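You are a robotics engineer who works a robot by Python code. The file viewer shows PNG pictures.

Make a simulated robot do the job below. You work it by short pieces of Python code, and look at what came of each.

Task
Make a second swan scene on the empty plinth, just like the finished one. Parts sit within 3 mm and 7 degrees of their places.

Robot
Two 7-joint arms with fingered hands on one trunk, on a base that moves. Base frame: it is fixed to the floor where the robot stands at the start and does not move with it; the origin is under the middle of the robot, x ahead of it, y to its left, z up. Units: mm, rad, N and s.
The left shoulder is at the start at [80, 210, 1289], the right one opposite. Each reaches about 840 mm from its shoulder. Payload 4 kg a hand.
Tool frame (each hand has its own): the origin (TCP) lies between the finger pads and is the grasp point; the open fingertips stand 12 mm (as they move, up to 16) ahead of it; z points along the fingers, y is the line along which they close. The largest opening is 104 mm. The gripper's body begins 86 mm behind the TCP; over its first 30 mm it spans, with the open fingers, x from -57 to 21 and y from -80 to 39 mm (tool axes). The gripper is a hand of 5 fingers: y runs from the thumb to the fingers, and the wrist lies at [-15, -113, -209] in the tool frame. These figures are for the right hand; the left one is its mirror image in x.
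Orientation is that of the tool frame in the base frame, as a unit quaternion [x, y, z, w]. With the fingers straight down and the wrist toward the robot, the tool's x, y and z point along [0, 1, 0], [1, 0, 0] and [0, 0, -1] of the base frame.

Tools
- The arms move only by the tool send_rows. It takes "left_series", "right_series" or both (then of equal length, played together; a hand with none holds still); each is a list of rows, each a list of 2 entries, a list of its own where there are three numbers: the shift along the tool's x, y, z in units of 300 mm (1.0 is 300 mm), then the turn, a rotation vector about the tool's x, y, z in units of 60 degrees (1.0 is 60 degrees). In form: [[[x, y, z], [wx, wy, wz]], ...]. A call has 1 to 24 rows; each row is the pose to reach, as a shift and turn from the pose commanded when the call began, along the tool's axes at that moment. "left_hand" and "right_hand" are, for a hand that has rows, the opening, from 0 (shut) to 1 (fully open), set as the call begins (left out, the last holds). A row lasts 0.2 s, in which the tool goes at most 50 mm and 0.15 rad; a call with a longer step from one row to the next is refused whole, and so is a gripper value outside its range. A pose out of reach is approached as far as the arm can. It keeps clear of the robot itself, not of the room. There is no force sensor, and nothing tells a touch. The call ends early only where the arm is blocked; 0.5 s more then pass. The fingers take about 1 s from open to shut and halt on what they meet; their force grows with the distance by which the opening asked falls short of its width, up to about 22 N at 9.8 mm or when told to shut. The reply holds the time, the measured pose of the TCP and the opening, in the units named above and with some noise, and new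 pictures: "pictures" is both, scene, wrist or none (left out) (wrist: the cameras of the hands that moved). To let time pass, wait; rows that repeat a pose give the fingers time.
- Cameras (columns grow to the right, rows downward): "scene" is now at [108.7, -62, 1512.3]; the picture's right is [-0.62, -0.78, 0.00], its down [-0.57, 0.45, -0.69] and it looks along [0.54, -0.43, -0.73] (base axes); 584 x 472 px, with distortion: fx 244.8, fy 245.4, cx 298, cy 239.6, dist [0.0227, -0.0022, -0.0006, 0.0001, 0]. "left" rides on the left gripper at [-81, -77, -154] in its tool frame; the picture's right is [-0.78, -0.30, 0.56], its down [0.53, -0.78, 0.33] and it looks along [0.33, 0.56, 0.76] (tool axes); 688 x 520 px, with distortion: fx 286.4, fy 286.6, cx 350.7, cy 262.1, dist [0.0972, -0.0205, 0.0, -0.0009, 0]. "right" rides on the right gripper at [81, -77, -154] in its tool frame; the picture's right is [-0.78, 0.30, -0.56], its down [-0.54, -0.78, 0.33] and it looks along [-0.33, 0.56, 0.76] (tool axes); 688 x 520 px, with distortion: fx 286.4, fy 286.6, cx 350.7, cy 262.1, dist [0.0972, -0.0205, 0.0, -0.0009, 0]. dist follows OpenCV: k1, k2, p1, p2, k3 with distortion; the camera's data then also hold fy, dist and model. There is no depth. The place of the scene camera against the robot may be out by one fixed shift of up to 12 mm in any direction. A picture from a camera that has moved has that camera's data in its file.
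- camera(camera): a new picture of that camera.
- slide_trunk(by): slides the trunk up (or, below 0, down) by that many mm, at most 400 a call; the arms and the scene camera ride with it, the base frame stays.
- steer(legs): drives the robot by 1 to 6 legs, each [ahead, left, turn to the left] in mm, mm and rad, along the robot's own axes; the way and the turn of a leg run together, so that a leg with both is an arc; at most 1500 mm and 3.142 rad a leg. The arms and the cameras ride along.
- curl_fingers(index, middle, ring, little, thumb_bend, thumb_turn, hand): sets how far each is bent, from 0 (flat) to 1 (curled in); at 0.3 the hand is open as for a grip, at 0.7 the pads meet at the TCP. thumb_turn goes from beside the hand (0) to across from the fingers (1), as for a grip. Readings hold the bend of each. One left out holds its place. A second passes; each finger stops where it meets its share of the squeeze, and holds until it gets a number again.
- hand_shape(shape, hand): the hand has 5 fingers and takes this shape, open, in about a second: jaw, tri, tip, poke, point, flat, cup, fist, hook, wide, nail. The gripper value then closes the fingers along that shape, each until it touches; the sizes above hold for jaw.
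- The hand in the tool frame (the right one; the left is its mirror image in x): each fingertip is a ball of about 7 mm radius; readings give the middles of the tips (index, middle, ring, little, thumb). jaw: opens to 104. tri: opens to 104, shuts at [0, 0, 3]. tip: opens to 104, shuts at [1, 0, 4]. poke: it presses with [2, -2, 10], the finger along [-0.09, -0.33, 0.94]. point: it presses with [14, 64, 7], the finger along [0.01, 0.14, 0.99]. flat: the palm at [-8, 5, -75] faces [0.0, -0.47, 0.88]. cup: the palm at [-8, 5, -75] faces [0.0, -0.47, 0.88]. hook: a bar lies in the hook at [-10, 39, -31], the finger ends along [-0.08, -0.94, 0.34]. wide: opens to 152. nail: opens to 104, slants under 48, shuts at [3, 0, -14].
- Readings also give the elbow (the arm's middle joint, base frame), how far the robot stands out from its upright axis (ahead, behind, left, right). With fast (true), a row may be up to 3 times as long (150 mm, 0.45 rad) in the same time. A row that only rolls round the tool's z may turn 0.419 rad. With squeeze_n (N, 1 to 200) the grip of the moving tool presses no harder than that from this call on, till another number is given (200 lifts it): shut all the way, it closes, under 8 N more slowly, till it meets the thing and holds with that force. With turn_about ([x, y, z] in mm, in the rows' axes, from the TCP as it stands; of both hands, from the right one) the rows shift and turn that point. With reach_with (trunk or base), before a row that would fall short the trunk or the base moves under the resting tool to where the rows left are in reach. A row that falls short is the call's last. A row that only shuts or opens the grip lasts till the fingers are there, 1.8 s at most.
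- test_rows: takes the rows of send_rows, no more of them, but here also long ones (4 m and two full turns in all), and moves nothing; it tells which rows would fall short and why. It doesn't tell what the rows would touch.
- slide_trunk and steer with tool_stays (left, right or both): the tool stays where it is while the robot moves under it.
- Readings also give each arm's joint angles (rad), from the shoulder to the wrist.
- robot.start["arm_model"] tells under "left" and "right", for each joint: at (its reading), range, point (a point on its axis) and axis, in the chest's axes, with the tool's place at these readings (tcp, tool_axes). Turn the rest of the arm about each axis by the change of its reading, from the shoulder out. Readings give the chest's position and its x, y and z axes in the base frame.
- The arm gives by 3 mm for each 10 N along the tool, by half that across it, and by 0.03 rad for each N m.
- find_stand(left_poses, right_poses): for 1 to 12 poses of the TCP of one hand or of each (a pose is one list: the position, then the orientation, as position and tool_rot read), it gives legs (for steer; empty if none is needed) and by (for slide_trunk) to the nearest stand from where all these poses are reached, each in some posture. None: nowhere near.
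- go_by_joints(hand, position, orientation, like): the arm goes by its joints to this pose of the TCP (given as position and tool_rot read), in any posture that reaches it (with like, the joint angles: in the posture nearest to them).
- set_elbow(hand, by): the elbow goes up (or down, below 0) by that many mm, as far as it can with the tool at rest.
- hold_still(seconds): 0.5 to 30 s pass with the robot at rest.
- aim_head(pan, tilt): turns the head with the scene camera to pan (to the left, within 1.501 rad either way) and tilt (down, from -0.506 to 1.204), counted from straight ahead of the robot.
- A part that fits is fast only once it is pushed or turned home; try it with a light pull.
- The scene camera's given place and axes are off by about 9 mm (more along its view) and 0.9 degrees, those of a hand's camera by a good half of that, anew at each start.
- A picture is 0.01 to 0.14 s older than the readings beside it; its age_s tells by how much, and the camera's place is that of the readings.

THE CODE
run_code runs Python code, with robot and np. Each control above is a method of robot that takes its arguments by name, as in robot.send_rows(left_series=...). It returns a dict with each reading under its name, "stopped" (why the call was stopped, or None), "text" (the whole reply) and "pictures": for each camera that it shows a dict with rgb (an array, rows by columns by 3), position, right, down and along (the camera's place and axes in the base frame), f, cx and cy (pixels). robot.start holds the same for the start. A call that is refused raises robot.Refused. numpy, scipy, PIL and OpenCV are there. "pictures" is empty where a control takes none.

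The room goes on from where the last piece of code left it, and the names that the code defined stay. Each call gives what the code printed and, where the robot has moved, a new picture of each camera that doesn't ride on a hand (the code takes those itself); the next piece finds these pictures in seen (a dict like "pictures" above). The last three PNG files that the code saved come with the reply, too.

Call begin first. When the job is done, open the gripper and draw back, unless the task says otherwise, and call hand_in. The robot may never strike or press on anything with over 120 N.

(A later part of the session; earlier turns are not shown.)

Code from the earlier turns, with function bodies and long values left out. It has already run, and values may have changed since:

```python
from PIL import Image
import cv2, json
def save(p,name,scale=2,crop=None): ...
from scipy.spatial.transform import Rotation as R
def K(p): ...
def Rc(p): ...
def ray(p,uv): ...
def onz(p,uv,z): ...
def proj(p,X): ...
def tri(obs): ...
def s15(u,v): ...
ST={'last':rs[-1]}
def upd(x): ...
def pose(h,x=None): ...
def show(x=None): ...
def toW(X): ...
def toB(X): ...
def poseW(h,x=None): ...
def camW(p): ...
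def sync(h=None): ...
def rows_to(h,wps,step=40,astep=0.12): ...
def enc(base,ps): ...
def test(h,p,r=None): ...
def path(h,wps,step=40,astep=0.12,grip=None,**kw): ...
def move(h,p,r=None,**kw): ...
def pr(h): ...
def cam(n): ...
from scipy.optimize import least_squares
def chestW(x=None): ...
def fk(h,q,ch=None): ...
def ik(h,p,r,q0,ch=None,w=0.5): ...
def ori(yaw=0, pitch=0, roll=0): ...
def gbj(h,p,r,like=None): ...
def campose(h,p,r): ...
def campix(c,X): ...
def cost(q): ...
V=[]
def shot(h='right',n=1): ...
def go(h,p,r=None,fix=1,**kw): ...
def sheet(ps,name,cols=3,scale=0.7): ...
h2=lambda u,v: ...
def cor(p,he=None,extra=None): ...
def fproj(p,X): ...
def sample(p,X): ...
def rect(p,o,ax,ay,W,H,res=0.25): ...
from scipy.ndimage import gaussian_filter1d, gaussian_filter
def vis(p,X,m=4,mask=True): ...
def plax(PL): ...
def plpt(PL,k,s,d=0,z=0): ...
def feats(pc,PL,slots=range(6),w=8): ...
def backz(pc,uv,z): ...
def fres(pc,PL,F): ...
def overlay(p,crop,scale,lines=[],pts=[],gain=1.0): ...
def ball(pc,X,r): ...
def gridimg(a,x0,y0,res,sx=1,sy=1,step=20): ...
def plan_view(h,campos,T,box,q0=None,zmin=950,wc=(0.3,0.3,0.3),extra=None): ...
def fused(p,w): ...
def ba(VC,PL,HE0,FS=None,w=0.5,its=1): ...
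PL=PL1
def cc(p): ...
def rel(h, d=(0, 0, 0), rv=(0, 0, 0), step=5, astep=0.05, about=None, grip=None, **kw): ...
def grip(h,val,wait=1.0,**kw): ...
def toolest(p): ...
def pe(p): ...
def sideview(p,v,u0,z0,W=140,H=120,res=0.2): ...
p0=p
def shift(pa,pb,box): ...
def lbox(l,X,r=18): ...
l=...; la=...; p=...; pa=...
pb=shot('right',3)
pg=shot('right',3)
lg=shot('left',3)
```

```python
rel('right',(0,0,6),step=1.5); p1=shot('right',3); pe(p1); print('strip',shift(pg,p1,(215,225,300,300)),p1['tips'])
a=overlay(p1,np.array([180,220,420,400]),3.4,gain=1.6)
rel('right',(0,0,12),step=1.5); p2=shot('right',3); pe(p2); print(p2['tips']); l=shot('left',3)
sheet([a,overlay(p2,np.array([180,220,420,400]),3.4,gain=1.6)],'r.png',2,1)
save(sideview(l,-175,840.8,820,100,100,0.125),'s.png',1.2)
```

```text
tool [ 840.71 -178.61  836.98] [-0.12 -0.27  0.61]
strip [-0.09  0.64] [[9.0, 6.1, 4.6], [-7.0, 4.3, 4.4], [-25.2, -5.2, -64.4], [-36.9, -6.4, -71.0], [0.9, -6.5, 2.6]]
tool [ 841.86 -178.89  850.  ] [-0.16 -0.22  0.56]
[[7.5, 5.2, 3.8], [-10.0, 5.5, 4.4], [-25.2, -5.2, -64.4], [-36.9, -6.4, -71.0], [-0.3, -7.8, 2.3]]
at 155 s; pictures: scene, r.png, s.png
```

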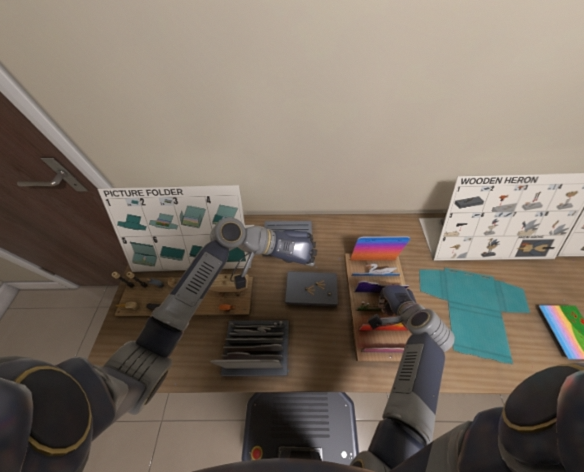

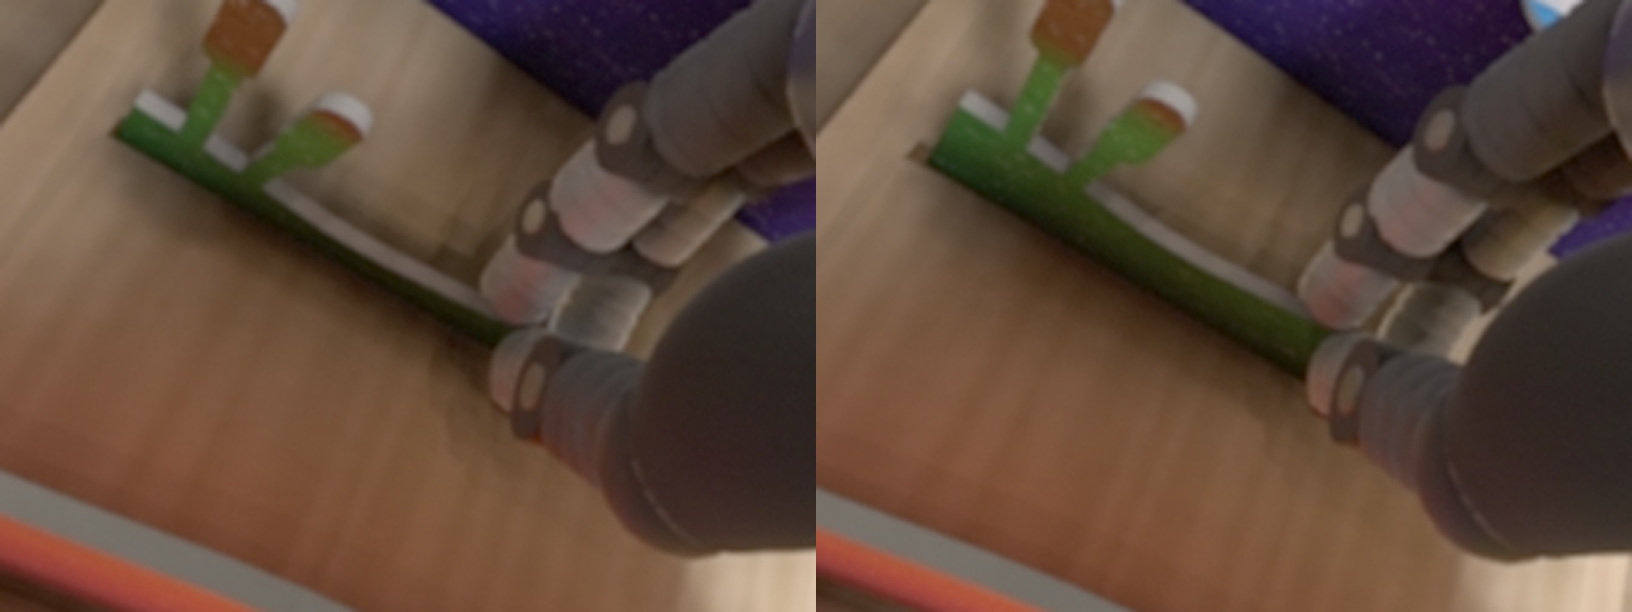

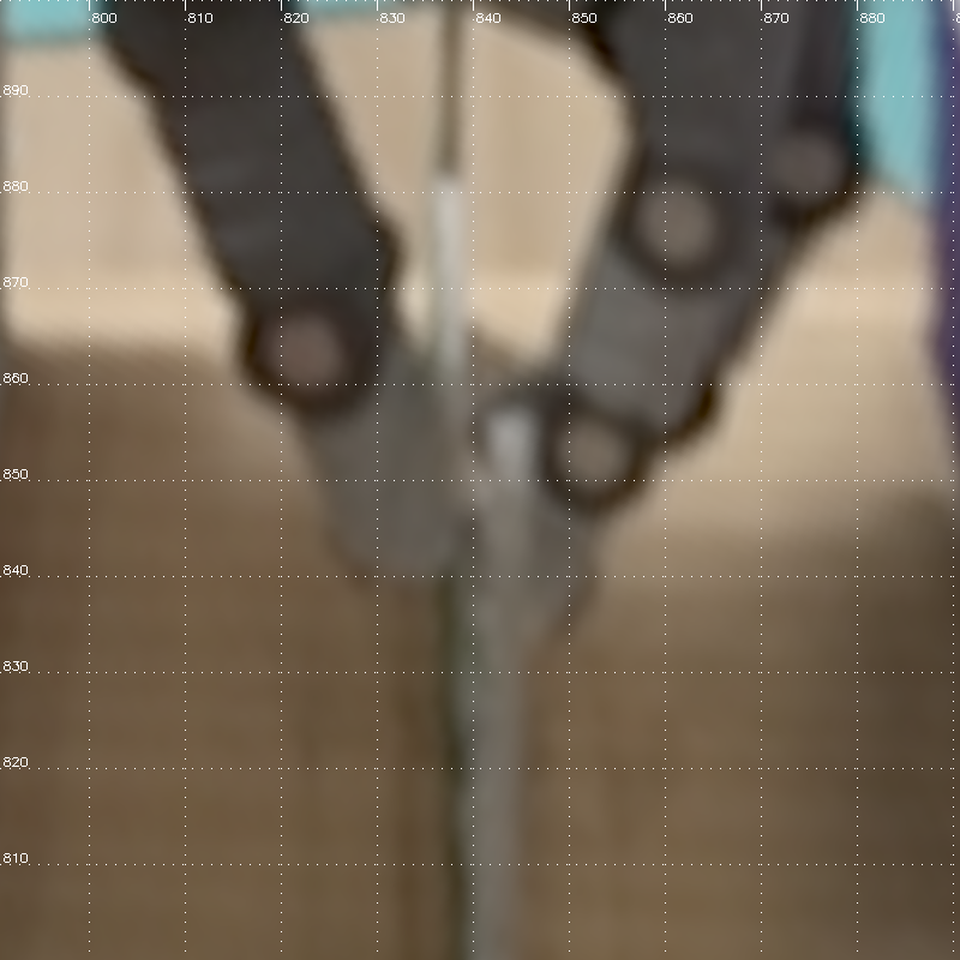

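```python
rel('right',(0,0,12),step=2); p3=shot('right',3); print('strip',shift(p2,p3,(215,225,300,300)),p3['tips'])
rel('right',(0,0,120),step=8); p4=shot('right',3); pe(p4); print(p4['tips']); l4=shot('left',3)
sheet([overlay(q,np.array([180,200,420,400]),3.4,gain=1.6) for q in (p3,p4)],'r.png',2,1); save(l4,'l.png',2)
```

```text
strip [0.26 0.54] [[7.5, 5.2, 3.8], [-10.4, 4.1, 3.9], [-25.2, -5.2, -64.4], [-36.9, -6.4, -71.0], [-0.3, -7.8, 2.3]]
tool [ 839.91 -179.9   979.54] [-0.14 -0.29  0.55]
[[7.5, 5.2, 3.8], [-7.3, 5.0, 4.0], [-25.2, -5.2, -64.4], [-36.9, -6.4, -71.0], [0.4, -7.2, 2.0]]
at 161 s; pictures: scene, r.png, l.png
```

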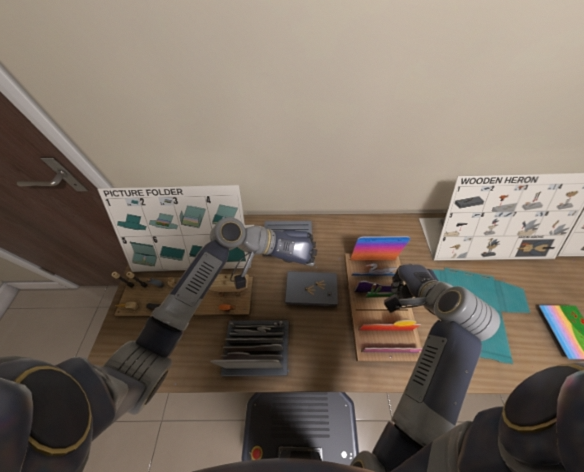

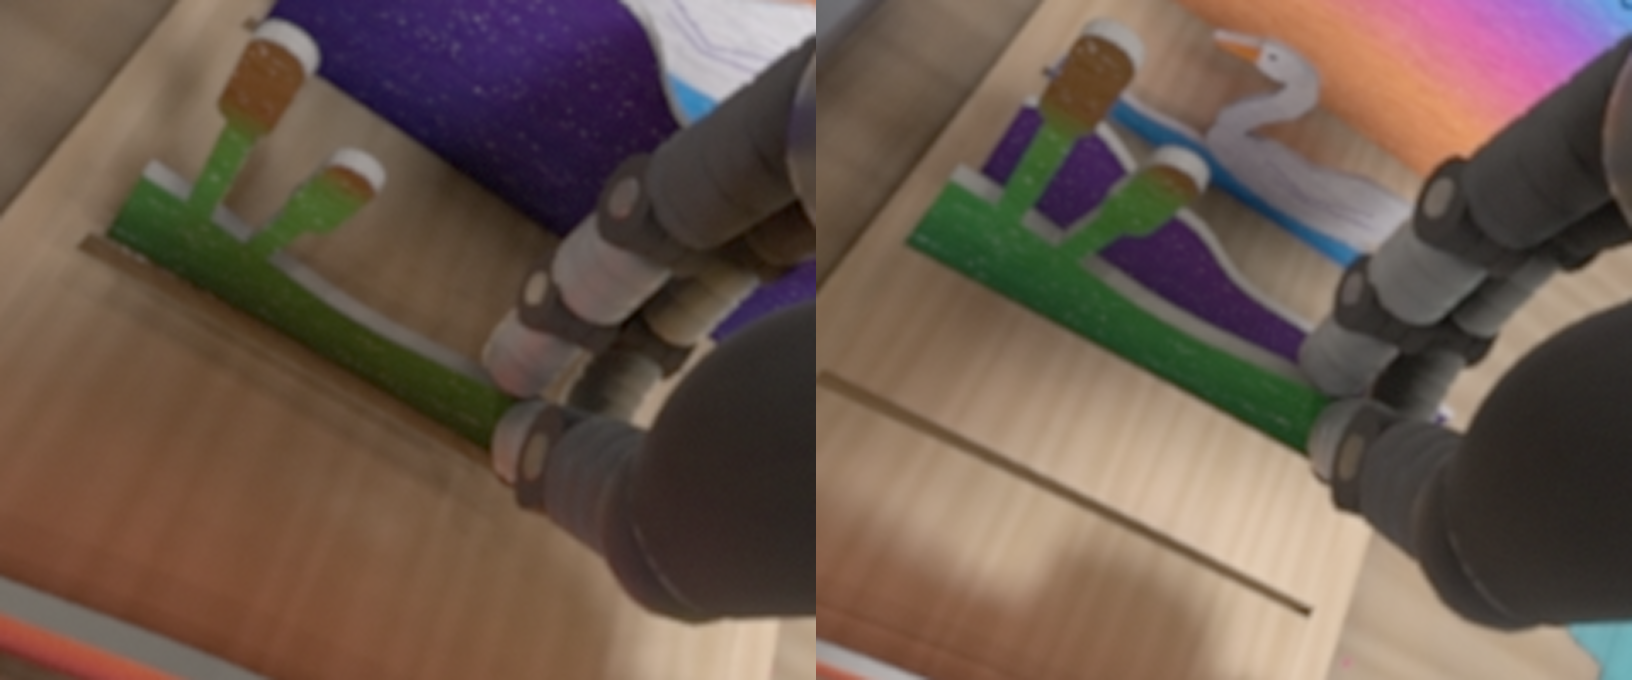

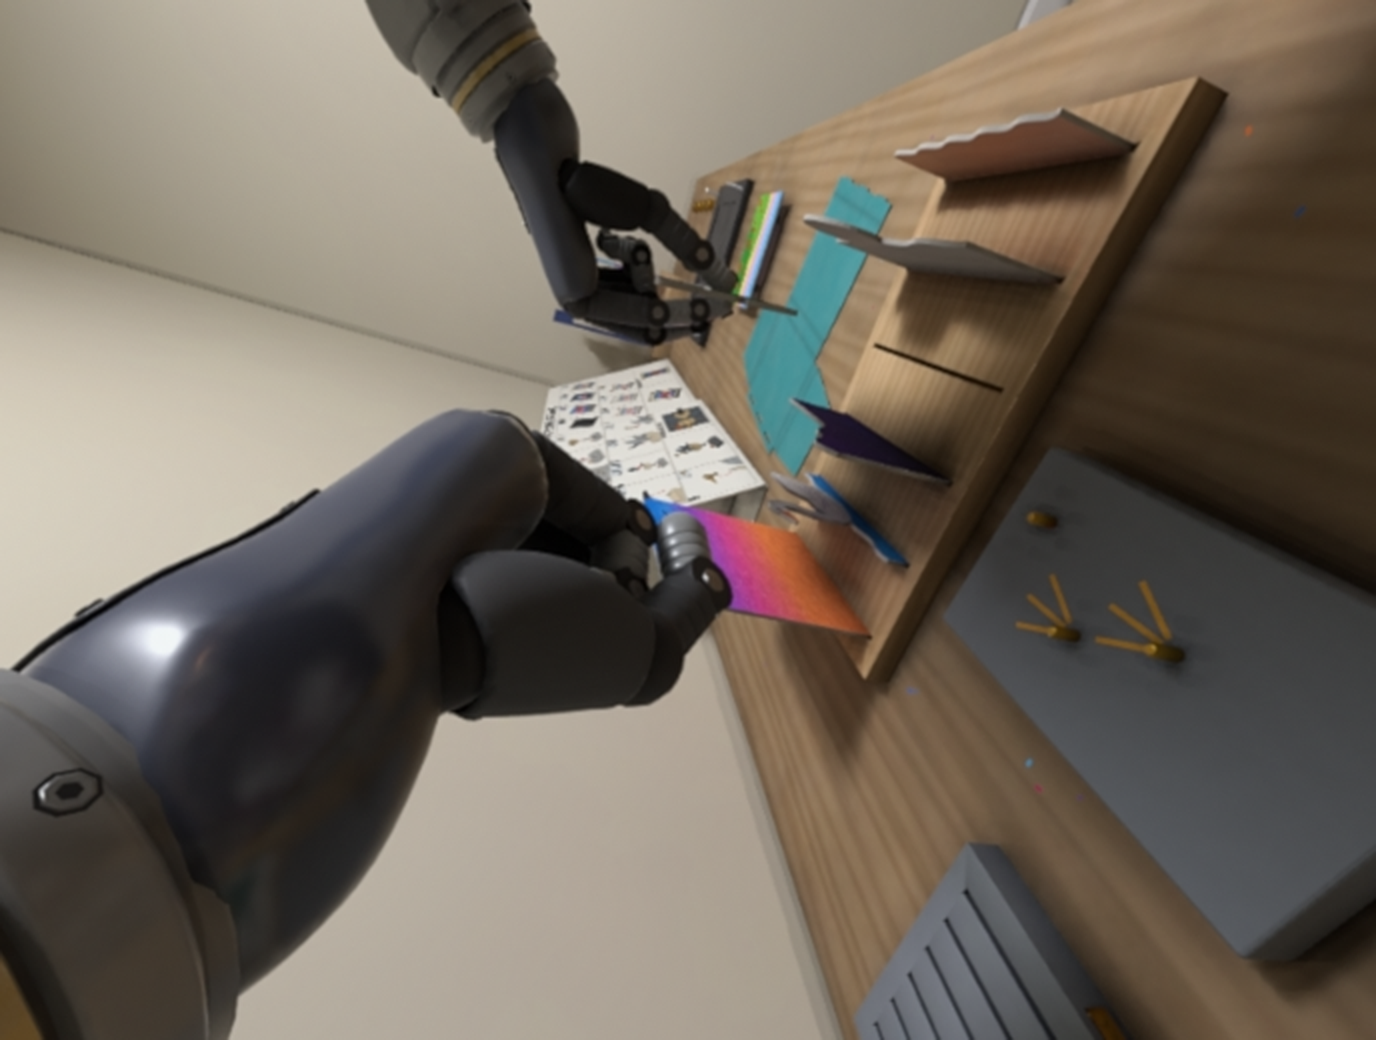

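```python
go('left',(880,230,1040),ori(-40,10,0),fix=0); go('left',(880,230,1000),ori(0,10,0),fix=0); pr('left')
sync('right'); path('right',[((900,-100,1020),ori(0.3,0,0)),((1000,0,1010),None),((1062,100,960),None),((1062.4,127.7,900),None)],step=14); pr('right')
print(toW(ST['last']['right_elbow']),toW(ST['last']['left_elbow']))
p=shot('right',3); save(p,'r.png',2); l=shot('left',3); save(l,'l.png',2)
```

```text
left [880.84 228.6  999.4 ] rot vs DOWN(deg) [-0.28 -9.96  0.02] cmd [ 880.  230. 1000.] w 95.9 q [1.257, -0.82, -0.84, 2.091, -0.028, -0.827, -0.789] chest z 1389.2
right [1065.1   129.63  901.4 ] rot vs DOWN(deg) [0.16 0.03 0.26] cmd [1062.4  127.7  900. ] w 0.0 q [-0.173, 0.717, -0.918, 0.841, -0.002, -0.97, 1.052] chest z 1389.6
[ 755.85 -110.88 1158.5 ] [ 479.46   78.49 1197.  ]
at 174 s; pictures: scene, r.png, l.png
```

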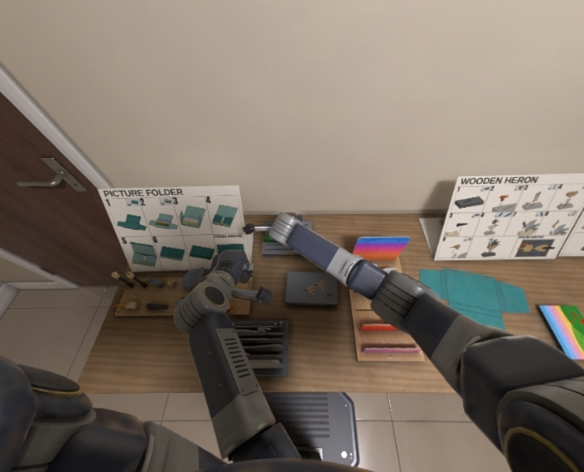

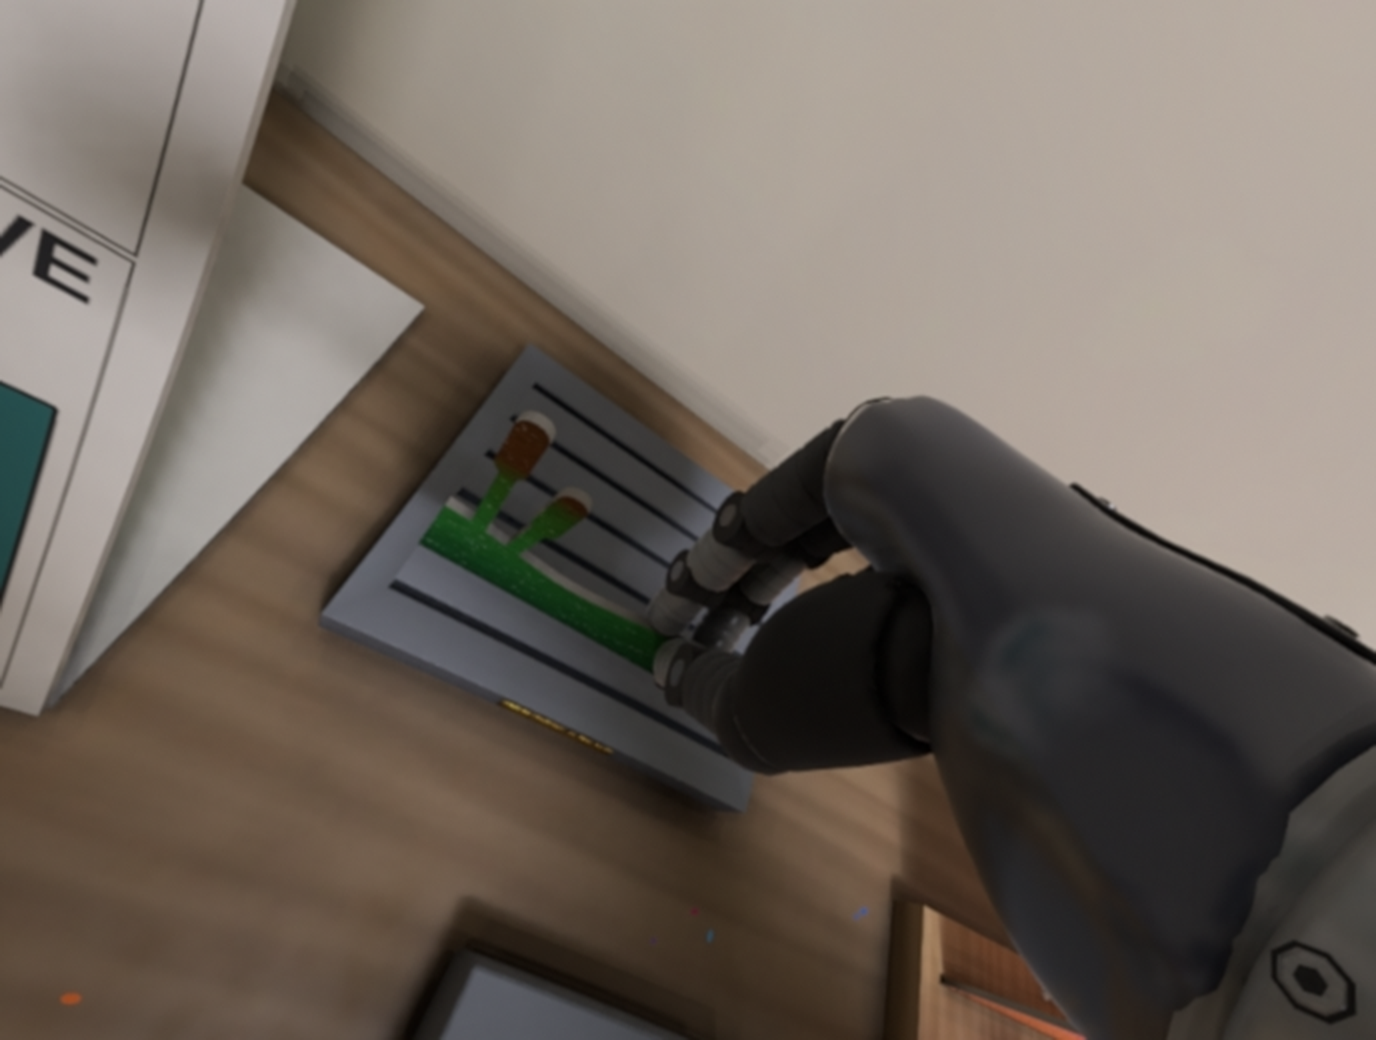

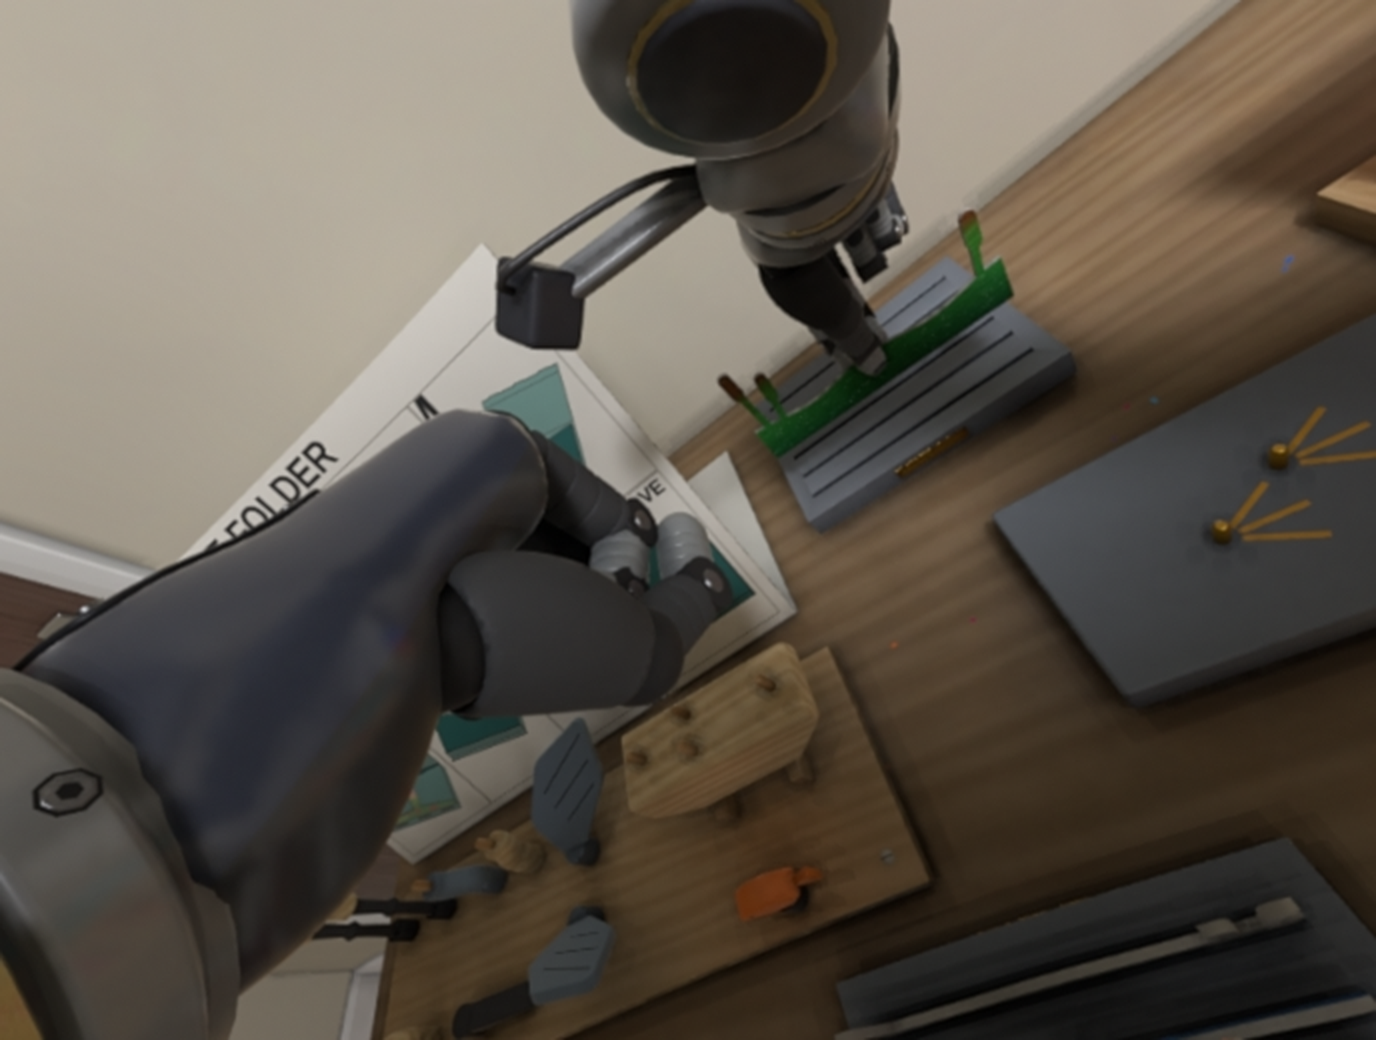

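```python
a,b=cc(p),cc(l)
BL=tri([(a,h2(419,541)),(b,h2(778,456))]); TL=tri([(a,h2(447,504)),(b,h2(754,433))]); CT=tri([(a,h2(535,420)),(b,h2(723,378))]); print(BL,TL,CT,toolest(p)[0])
go('left',(890,215,910),ori(0,12,0),step=20); pr('left')
l=shot('left',3); save(l,'l.png',2)
```

```text
(array([1060.37,  206.73,  875.57]), [0.6, 0.6]) (array([1061.76,  206.84,  903.08]), [0.6, 0.6]) (array([1070.6 ,  200.43,  943.73]), [0.3, 0.3]) [1064.72  128.6   901.12]
left [889.9  214.09 911.7 ] rot vs DOWN(deg) [  0.27 -12.01   0.14] cmd [890. 215. 910.] w 95.9 q [1.239, -0.766, -0.721, 1.784, 0.234, -0.531, -1.0] chest z 1389.3
at 177 s; pictures: scene, l.png
```

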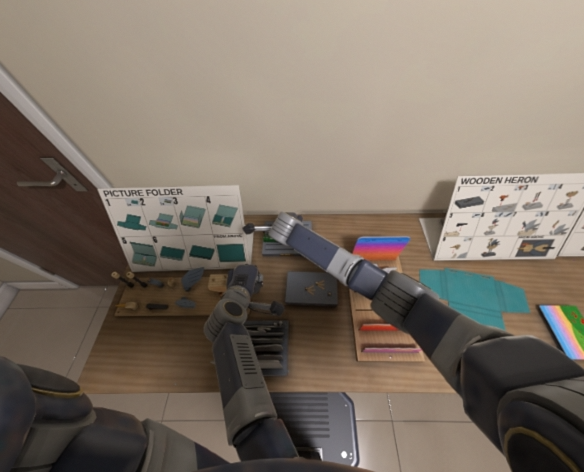

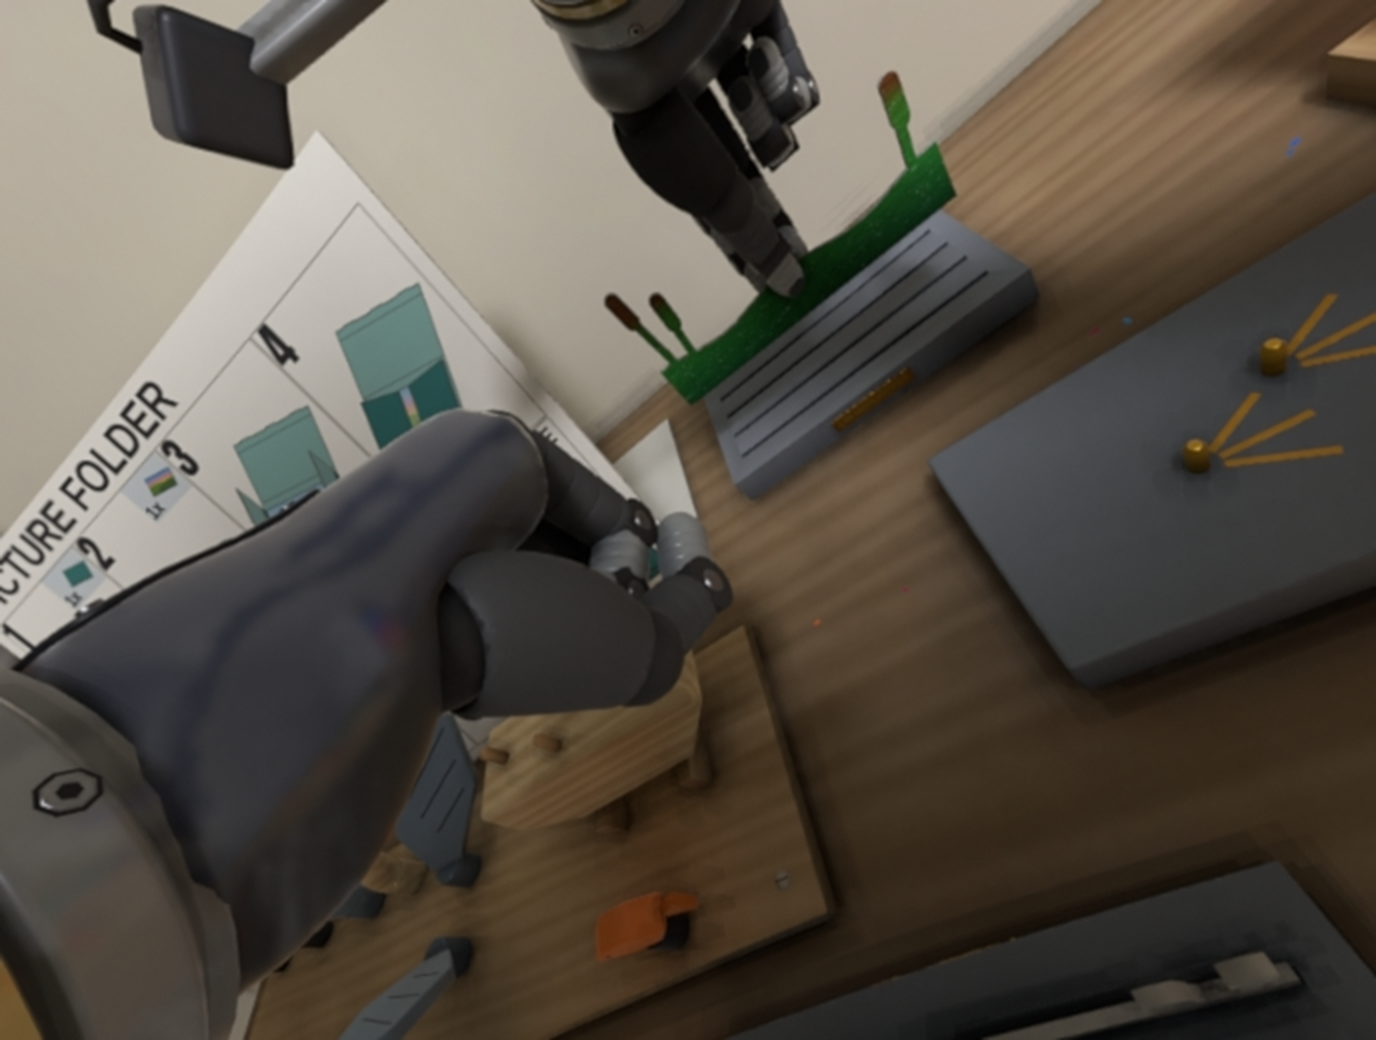

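```python
def localize(p,slots=range(6),pc=None,verbose=True,excl=None):
    pc=pc or cc(p); ex=np.zeros(6); z=np.zeros(6)
    for w in (6,5):
        F,_=feats(cor(pc,z,ex),PL,slots,w=w)
        if excl is not None: F=[f for f in F if not excl(f[3])]
        if len(F)<6: print('few feats',len(F)); return pc
        s=least_squares(lambda e:np.r_[fres(cor(pc,z,e),PL,F)/0.15,e[:3]/0.5,e[3:]/0.0015],ex,loss='cauchy',f_scale=1.5,x_scale=[1,1,1,.003,.003,.003]); ex=s.x
    q=cor(pc,z,ex); r=fres(q,PL,F); t=np.array([f[0] for f in F])
    if verbose: print('loc',p['hand'],len(F),'ends',int((abs(r[t==1])<0.5).sum()),'inl',int((abs(r)<0.4).sum()),'med',np.median(abs(r)).round(2),ex[:3],np.degrees(ex[3:]))
    return q
def pframe(P):
    # P: u,v,z of middle of bottom front edge; yaw, lean (top away +), roll (left end up +) in deg; width
    M=(R.from_euler('z',P[3],degrees=True)*R.from_euler('x',P[5],degrees=True)*R.from_euler('y',P[4],degrees=True)).as_matrix(); return np.array(P[:3]),M
def ppt(P,s,t,n=0):
    O,M=pframe(P); s,t,n=np.broadcast_arrays(s,t,n); return O+np.stack([n,s,t],-1).astype(float)@M.T
def pback(pc,P,uv,n=0):
    O,M=pframe(P); nn=cv2.undistortPoints(np.asarray(uv,float).reshape(-1,1,2),K(pc),np.array(pc['dist'],float))[:,0]
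    d=np.c_[nn,np.ones(len(nn))]@np.array([pc['right'],pc['down'],pc['along']])@M; o=(pc['position']-O)@M
    return (o+d*((n-o[0])/d[:,0])[:,None])[:,1:]
def pedges(pc,P,specs,wpx=3.5):
    # specs: (kind, values) kind B bottom (s values), L/R side (t values)
    out=[]
    for kind,vals in specs:
        for v in vals:
            st=np.array({'B':(v,0),'L':(P[6]/2,v),'R':(-P[6]/2,v)}[kind],float); ac=np.array({'B':(0,-1),'L':(1,0),'R':(-1,0)}[kind],float); al=ac[::-1]
            u0=fproj(pc,ppt(P,*st)); ta=fproj(pc,ppt(P,*(st+al)))-u0; ta/=np.linalg.norm(ta); no=np.array([-ta[1],ta[0]])
            if no@(fproj(pc,ppt(P,*(st+ac)))-u0)<0: no=-no
            if not vis(pc,ppt(P,*st),m=8,mask=False): continue
            ds=np.arange(-wpx-1.5,wpx+1.51,0.1); uv=(u0+ds[:,None,None]*no+np.arange(-2,2.1,0.5)[None,:,None]*ta).astype(np.float32)
            g=cv2.remap(np.asarray(pc['rgb'],np.float32),uv[...,0],uv[...,1],cv2.INTER_CUBIC).mean(1)
            gr=np.linalg.norm(gaussian_filter1d(g,5,axis=0,order=1),axis=1)*10; i=np.argmax(gr[15:-15])+15
            if gr[i]<4 or i in(15,len(gr)-16): continue
            out.append((kind,v,u0+ds[i]*no))
    return out
def peres(pc,P,E):
    r=[]
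    for kind,v,uv in E:
        st=np.array({'B':(v,0),'L':(P[6]/2,v),'R':(-P[6]/2,v)}[kind],float); al=np.array((1,0) if kind=='B' else (0,1),float)
        u=fproj(pc,ppt(P,st[0]+np.array([0,al[0]]),st[1]+np.array([0,al[1]]))); ta=u[1]-u[0]; ta/=np.linalg.norm(ta); d=uv-u[0]; r.append(ta[0]*d[1]-ta[1]*d[0])
    return np.array(r)
def pfit(views,P,sig=(3,3,3,2,0.01,2,1.0),ws=(5,3,2),verbose=True):
    P0=np.array(P,float); P=P0.copy()
    for w in ws:
        Es=[pedges(pc,P,sp,w) for pc,sp in views]
        s=least_squares(lambda x:np.concatenate([peres(pc,x,E)/0.2 for (pc,_),E in zip(views,Es)]+[(x-P0)/sig]),P,loss='soft_l1'); P=s.x
    if verbose: print('edges',[(len(E),np.abs(peres(pc,P,E)).mean().round(2)) for (pc,_),E in zip(views,Es)],'sd',np.sqrt(np.diag(np.linalg.inv(s.jac.T@s.jac))))
    return P
def prect(pc,P,H=90,res=0.22,m=12,gain=0.6):
    O,M=pframe(P); return gridimg(255*(rect(pc,ppt(P,80+m,H),-M[:,1],-M[:,2],160+2*m,H+m,res)/255)**gain,80+m,H,res,-1,-1,10)
def rep(P,k,th=3.0):
    a,b=plax(PL); o=[]
    for s in (P[6]/2,-P[6]/2):
        X=ppt(P,s,0,th/2)-plpt(PL,k,0.); o.append([X@a,X@b,X[2]])
    o=np.array(o); print('left end du,v,h',o[0],' right end',o[1],' mid',o.mean(0),'yaw err %.2f lean %.1f roll %.2f W %.1f'%(P[3]-np.degrees(PL[3]),P[4],P[5],P[6])); return o
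SP_R=[('B',np.arange(0,77,6.)),('L',np.arange(4,22,4.))]
SP_L=[('B',np.arange(-75,77,10.)),('L',np.arange(4,22,4.)),('R',np.arange(4,22,4.))]
p=shot('right',3); l=shot('left',3)
a=localize(p,[0,3,4,5]); b=localize(l,[0,1,2,3])
P=pfit([(a,SP_R),(b,SP_L)],[1060.4,127,875.6,0,7,0,160]); print(P); rep(P,0)
sheet([prect(a,P),prect(b,P)],'s.png',1,1.3)
```

```text
loc right 29 ends 4 inl 29 med 0.03 [0.12 0.2  0.01] [ 0.04 -0.03 -0.  ]
loc left 55 ends 8 inl 50 med 0.13 [ 0.65  0.32 -0.07] [-0.01  0.05  0.04]
edges [(18, np.float64(0.04)), (26, np.float64(0.05))] sd [0.1  0.05 0.1  0.12 0.01 0.12 0.12]
[1059.52  128.02  873.6    -0.18    7.      1.18  159.42]
left end du,v,h [-0.79 80.01 52.69]  right end [ -2.1  -79.37  49.42]  mid [-1.44  0.32 51.06] yaw err -0.47 lean 7.0 roll 1.18 W 159.4
at 178 s; pictures: scene, s.png
```

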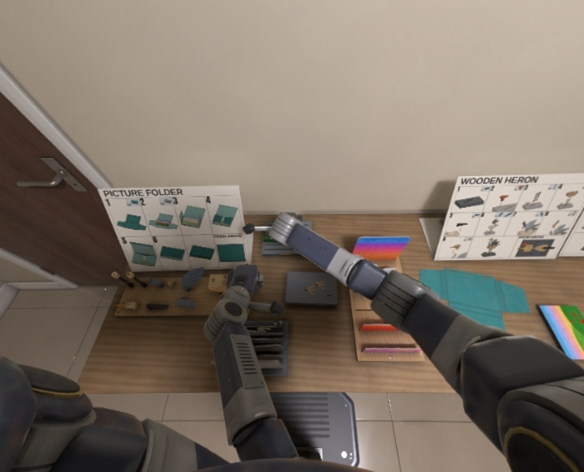

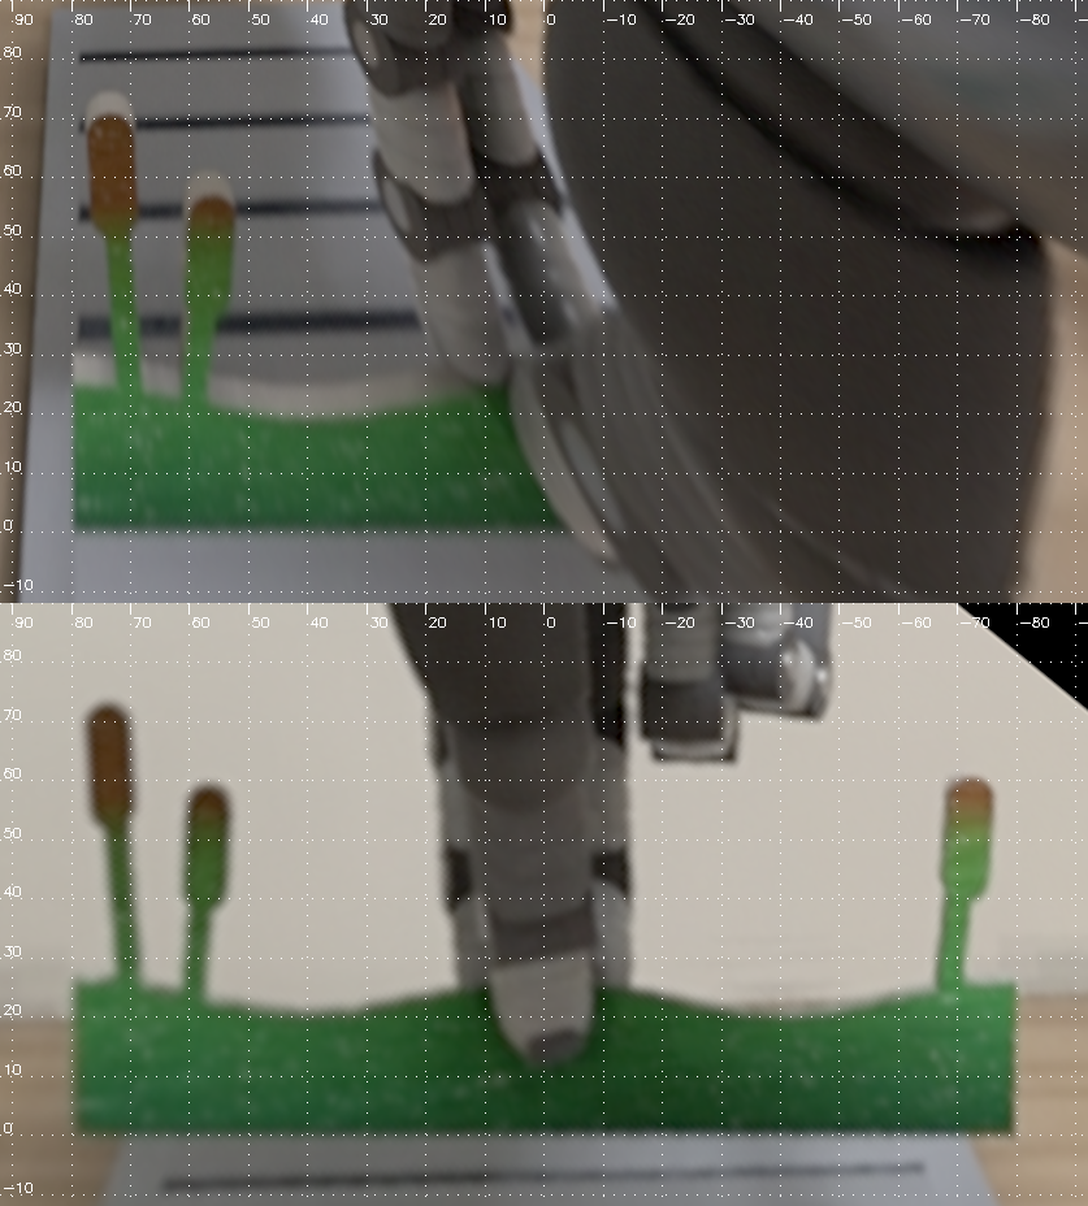

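```python
def align(P,k,h,th=3.0,lean=0.,roll=0.,du=0.,dv=0.,step=4,rot=True):
    c=ppt(P,0,0,th/2); Q=np.array([0,0,0,np.degrees(PL[3]),lean,roll,160]); 
    rv=np.degrees(R.from_matrix(pframe(Q)[1]@pframe(P)[1].T).as_rotvec()) if rot else np.zeros(3)
    tgt=plpt(PL,k,dv,du,h); print('move',tgt-c,rv)
    rel('right',tgt-c,rv,step=step,astep=0.02,about=c)
    Q=Q if rot else P.copy(); Q=np.array(Q,float); Q[:3]=tgt-pframe(Q)[1][:,0]*th/2; Q[6]=P[6]; return Q
P[4]=5.4
P=align(P,0,9)
p=shot('right',3); l=shot('left',3); pe(p)
a=localize(p,[0,3,4,5]); b=localize(l,[0,2,3,4,5])
P=pfit([(a,SP_R),(b,SP_L)],P,ws=(3,2)); rep(P,0)
sheet([prect(a,P),prect(b,P)],'s.png',1,1.3)
```

```text
move [  1.44  -0.32 -42.1 ] [-1.17 -5.4   0.42]
tool [1061.82  130.32  859.01] [-1.2  -5.18  0.4 ]
loc right 26 ends 4 inl 26 med 0.07 [-0.28 -0.04  0.96] [ 0.   -0.08  0.02]
loc left 21 ends 4 inl 18 med 0.11 [-0.46  0.27 -0.32] [ 0.08 -0.05 -0.02]
edges [(13, np.float64(0.15)), (26, np.float64(0.12))] sd [0.19 0.06 0.18 0.21 0.01 0.2  0.15]
left end du,v,h [-1.19 80.75  8.82]  right end [ -1.67 -78.95   8.61]  mid [-1.43  0.9   8.72] yaw err -0.17 lean 0.0 roll 0.08 W 159.7
at 181 s; pictures: scene, s.png
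```

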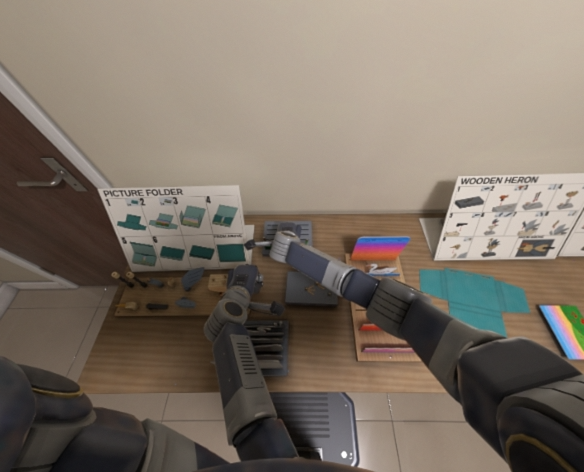

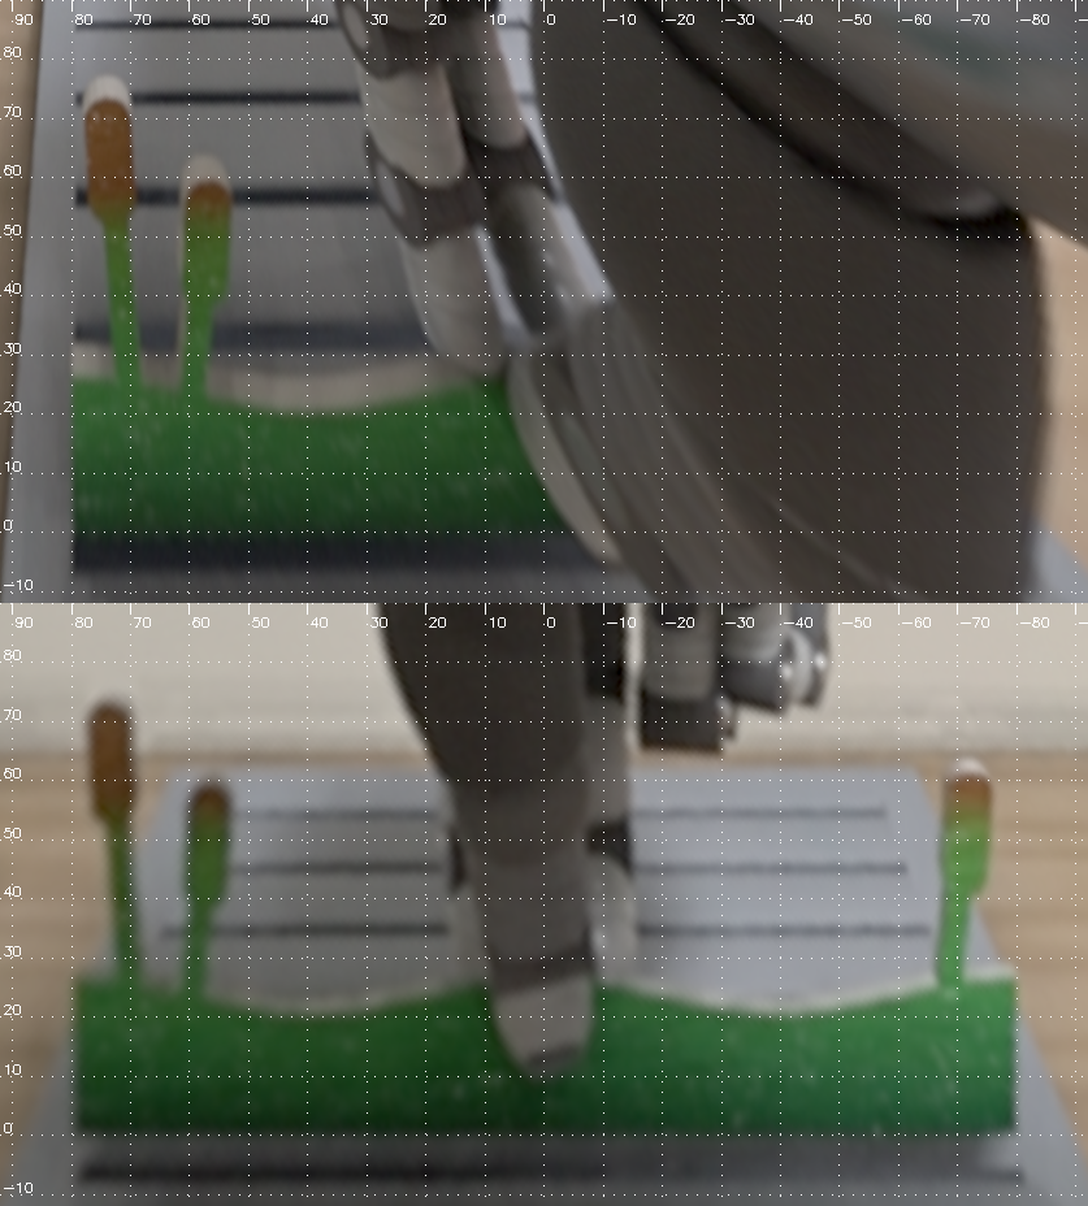

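```python
def tocam(pc,P):
    O,M=pframe(P); C_=Rc(pc); return (C_.T@(O-pc['position']),C_.T@M,P[6])
def fromcam(pc,H):
    C_=Rc(pc); O=pc['position']+C_@H[0]; e=R.from_matrix(C_@H[1]).as_euler('ZXY',degrees=True); return np.r_[O,e[0],e[2],e[1],H[2]]
pr0,pl0=V[-4],V[-3]
a0=localize(pr0,[0,3,4,5]); b0=localize(pl0,[0,1,2,3]); P0=pfit([(a0,SP_R),(b0,SP_L)],[1059.5,128,873.6,0,5.0,1.2,160]); H=tocam(a0,P0)
a=localize(p,[2,3,4,5]); rep(fromcam(a,H),0)
a=localize(p,[0,2,3,4,5]); rep(fromcam(a,H),0)
print(shift(pr0,p,(245,205,275,245)),shift(pr0,p,(215,255,262,275)))
```

```text
loc right 29 ends 4 inl 29 med 0.03 [0.12 0.2  0.01] [ 0.04 -0.03 -0.  ]
loc left 55 ends 8 inl 50 med 0.13 [ 0.65  0.32 -0.07] [-0.01  0.05  0.04]
edges [(18, np.float64(0.03)), (26, np.float64(0.04))] sd [0.1  0.05 0.1  0.12 0.01 0.11 0.11]
loc right 25 ends 4 inl 25 med 0.04 [-0.18  0.09  0.48] [-0.01 -0.15  0.  ]
left end du,v,h [-1.26 80.73  9.15]  right end [ -2.05 -78.55   9.86]  mid [-1.66  1.09  9.51] yaw err -0.28 lean -0.3 roll -0.25 W 159.3
loc right 31 ends 5 inl 30 med 0.07 [-0.24 -0.02  0.98] [-0.   -0.07  0.02]
left end du,v,h [-1.54 80.67  9.56]  right end [ -2.27 -78.61  10.24]  mid [-1.9   1.03  9.9 ] yaw err -0.27 lean -0.3 roll -0.25 W 159.3
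[-0.09  0.35] [-0.85  0.25]
at 181 s; pictures: none, as the robot has not moved
```

```python
Pm=(P+fromcam(localize(p,[2,3,4,5],verbose=False),H))/2
P=align(Pm,0,2.5,step=2)
p=shot('right',3); l=shot('left',3); pe(p)
a=localize(p,[2,3,4,5]); b=localize(l,[2,3,4,5]); Ph=fromcam(a,H); rep(Ph,0)
P=pfit([(a,SP_R),(b,SP_L)],Ph,ws=(2,)); rep(P,0)
def top(pc,k,res=0.12,gain=0.55,v0=92,W=184,Hh=30):
    aa,bb=plax(PL); return gridimg(255*(rect(pc,plpt(PL,k,v0,Hh/2),-bb,-aa,W,Hh,res)/255)**gain,v0,Hh/2,res,-1,-1,5)
sheet([top(a,0),top(b,0)],'s.png',1,1)
```

```text
move [ 1.55 -0.99 -6.61] [0.09 0.16 0.23]
tool [1063.9   128.15  854.04] [-1.13 -5.08  1.01]
loc right 26 ends 4 inl 26 med 0.04 [-0.73 -0.03  0.07] [-0.   -0.02 -0.01]
loc left 18 ends 2 inl 13 med 0.08 [ 0.17  0.31 -0.03] [0.03 0.02 0.06]
left end du,v,h [-1.01 78.44  3.66]  right end [ -0.13 -80.84   4.22]  mid [-0.57 -1.2   3.94] yaw err 0.31 lean -0.1 roll -0.20 W 159.3
edges [(8, np.float64(0.86)), (13, np.float64(0.09))] sd [0.48 0.16 0.9  0.41 0.01 0.69 0.26]
left end du,v,h [ 2.88 77.38 -5.89]  right end [ -0.12 -82.25   3.17]  mid [ 1.38 -2.44 -1.36] yaw err -1.08 lean -0.1 roll -3.25 W 159.9
at 183 s; pictures: scene, s.png
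```

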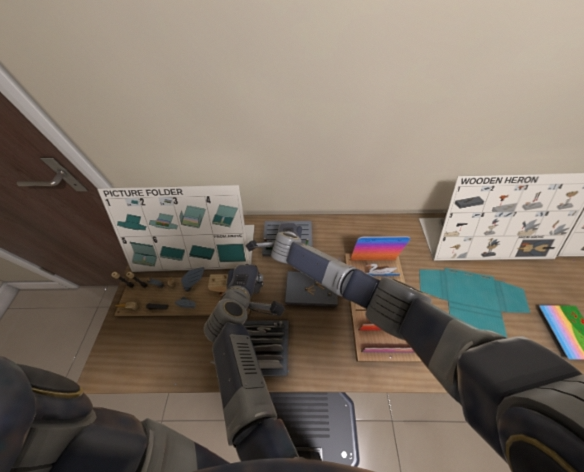

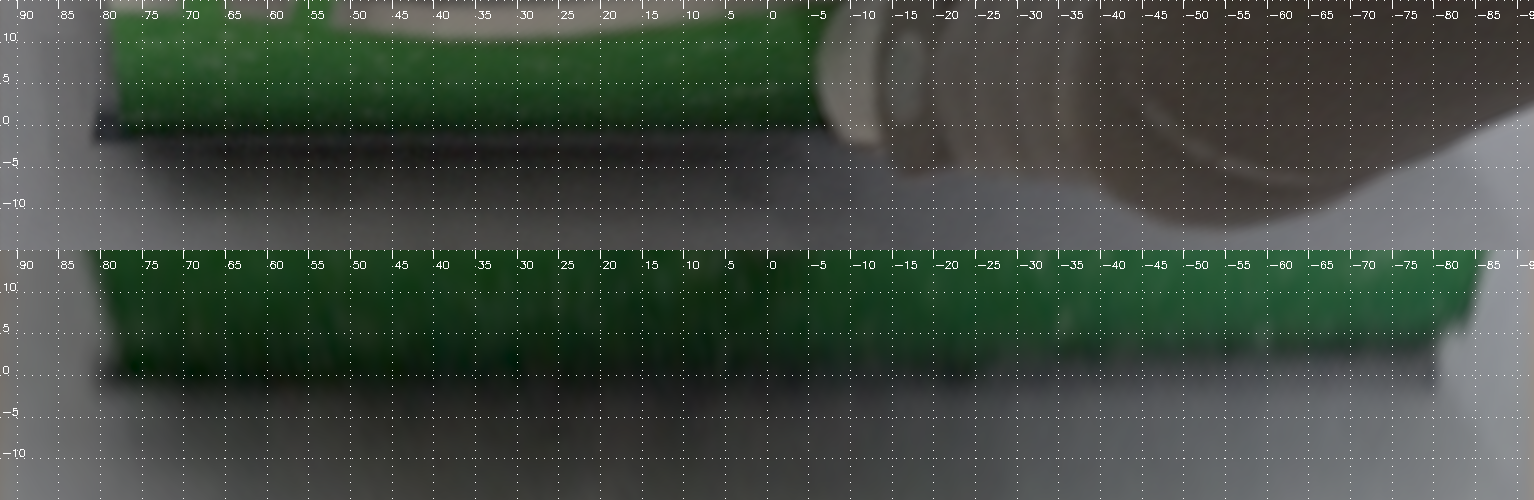

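```python
def chroma(pc,grey=(1,1,1.08)):
    q=dict(pc); a=np.asarray(pc['rgb'],np.float32); g=np.array(grey,np.float32); g/=np.linalg.norm(g)
    q['rgb']=4*(a-(a@g)[...,None]*g); return q
P=pfit([(chroma(a),SP_R),(chroma(b),SP_L)],Ph,ws=(2.5,2)); rep(P,0)
P0c=pfit([(chroma(a0),SP_R),(chroma(b0),SP_L)],P0,ws=(2.5,2)); rep(P0c,0); rep(P0,0)
def gview(pc,k):
    q=dict(pc); x=np.asarray(pc['rgb'],np.float32); c=(x[...,1]-(x[...,0]+x[...,2])/2)*6+40; q['rgb']=np.stack([c]*3,-1).clip(0,255); return top(q,k,gain=1)
sheet([gview(a,0),gview(b,0)],'s.png',1,1)
```

```text
edges [(17, np.float64(0.53)), (26, np.float64(0.21))] sd [0.21 0.08 0.22 0.33 0.01 0.29 0.17]
left end du,v,h [ 1.4  77.56  1.78]  right end [ -2.96 -80.82   7.01]  mid [-0.78 -1.63  4.39] yaw err -1.58 lean -0.1 roll -1.89 W 158.5
edges [(18, np.float64(0.04)), (26, np.float64(0.17))] sd [0.1  0.06 0.12 0.12 0.01 0.13 0.12]
left end du,v,h [-0.44 79.77 52.99]  right end [ -2.31 -79.14  50.87]  mid [-1.38  0.31 51.93] yaw err -0.67 lean 5.0 roll 0.76 W 158.9
left end du,v,h [-0.74 79.98 52.69]  right end [ -2.13 -79.27  49.52]  mid [-1.44  0.35 51.11] yaw err -0.50 lean 5.0 roll 1.14 W 159.3
at 183 s; pictures: s.png
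```

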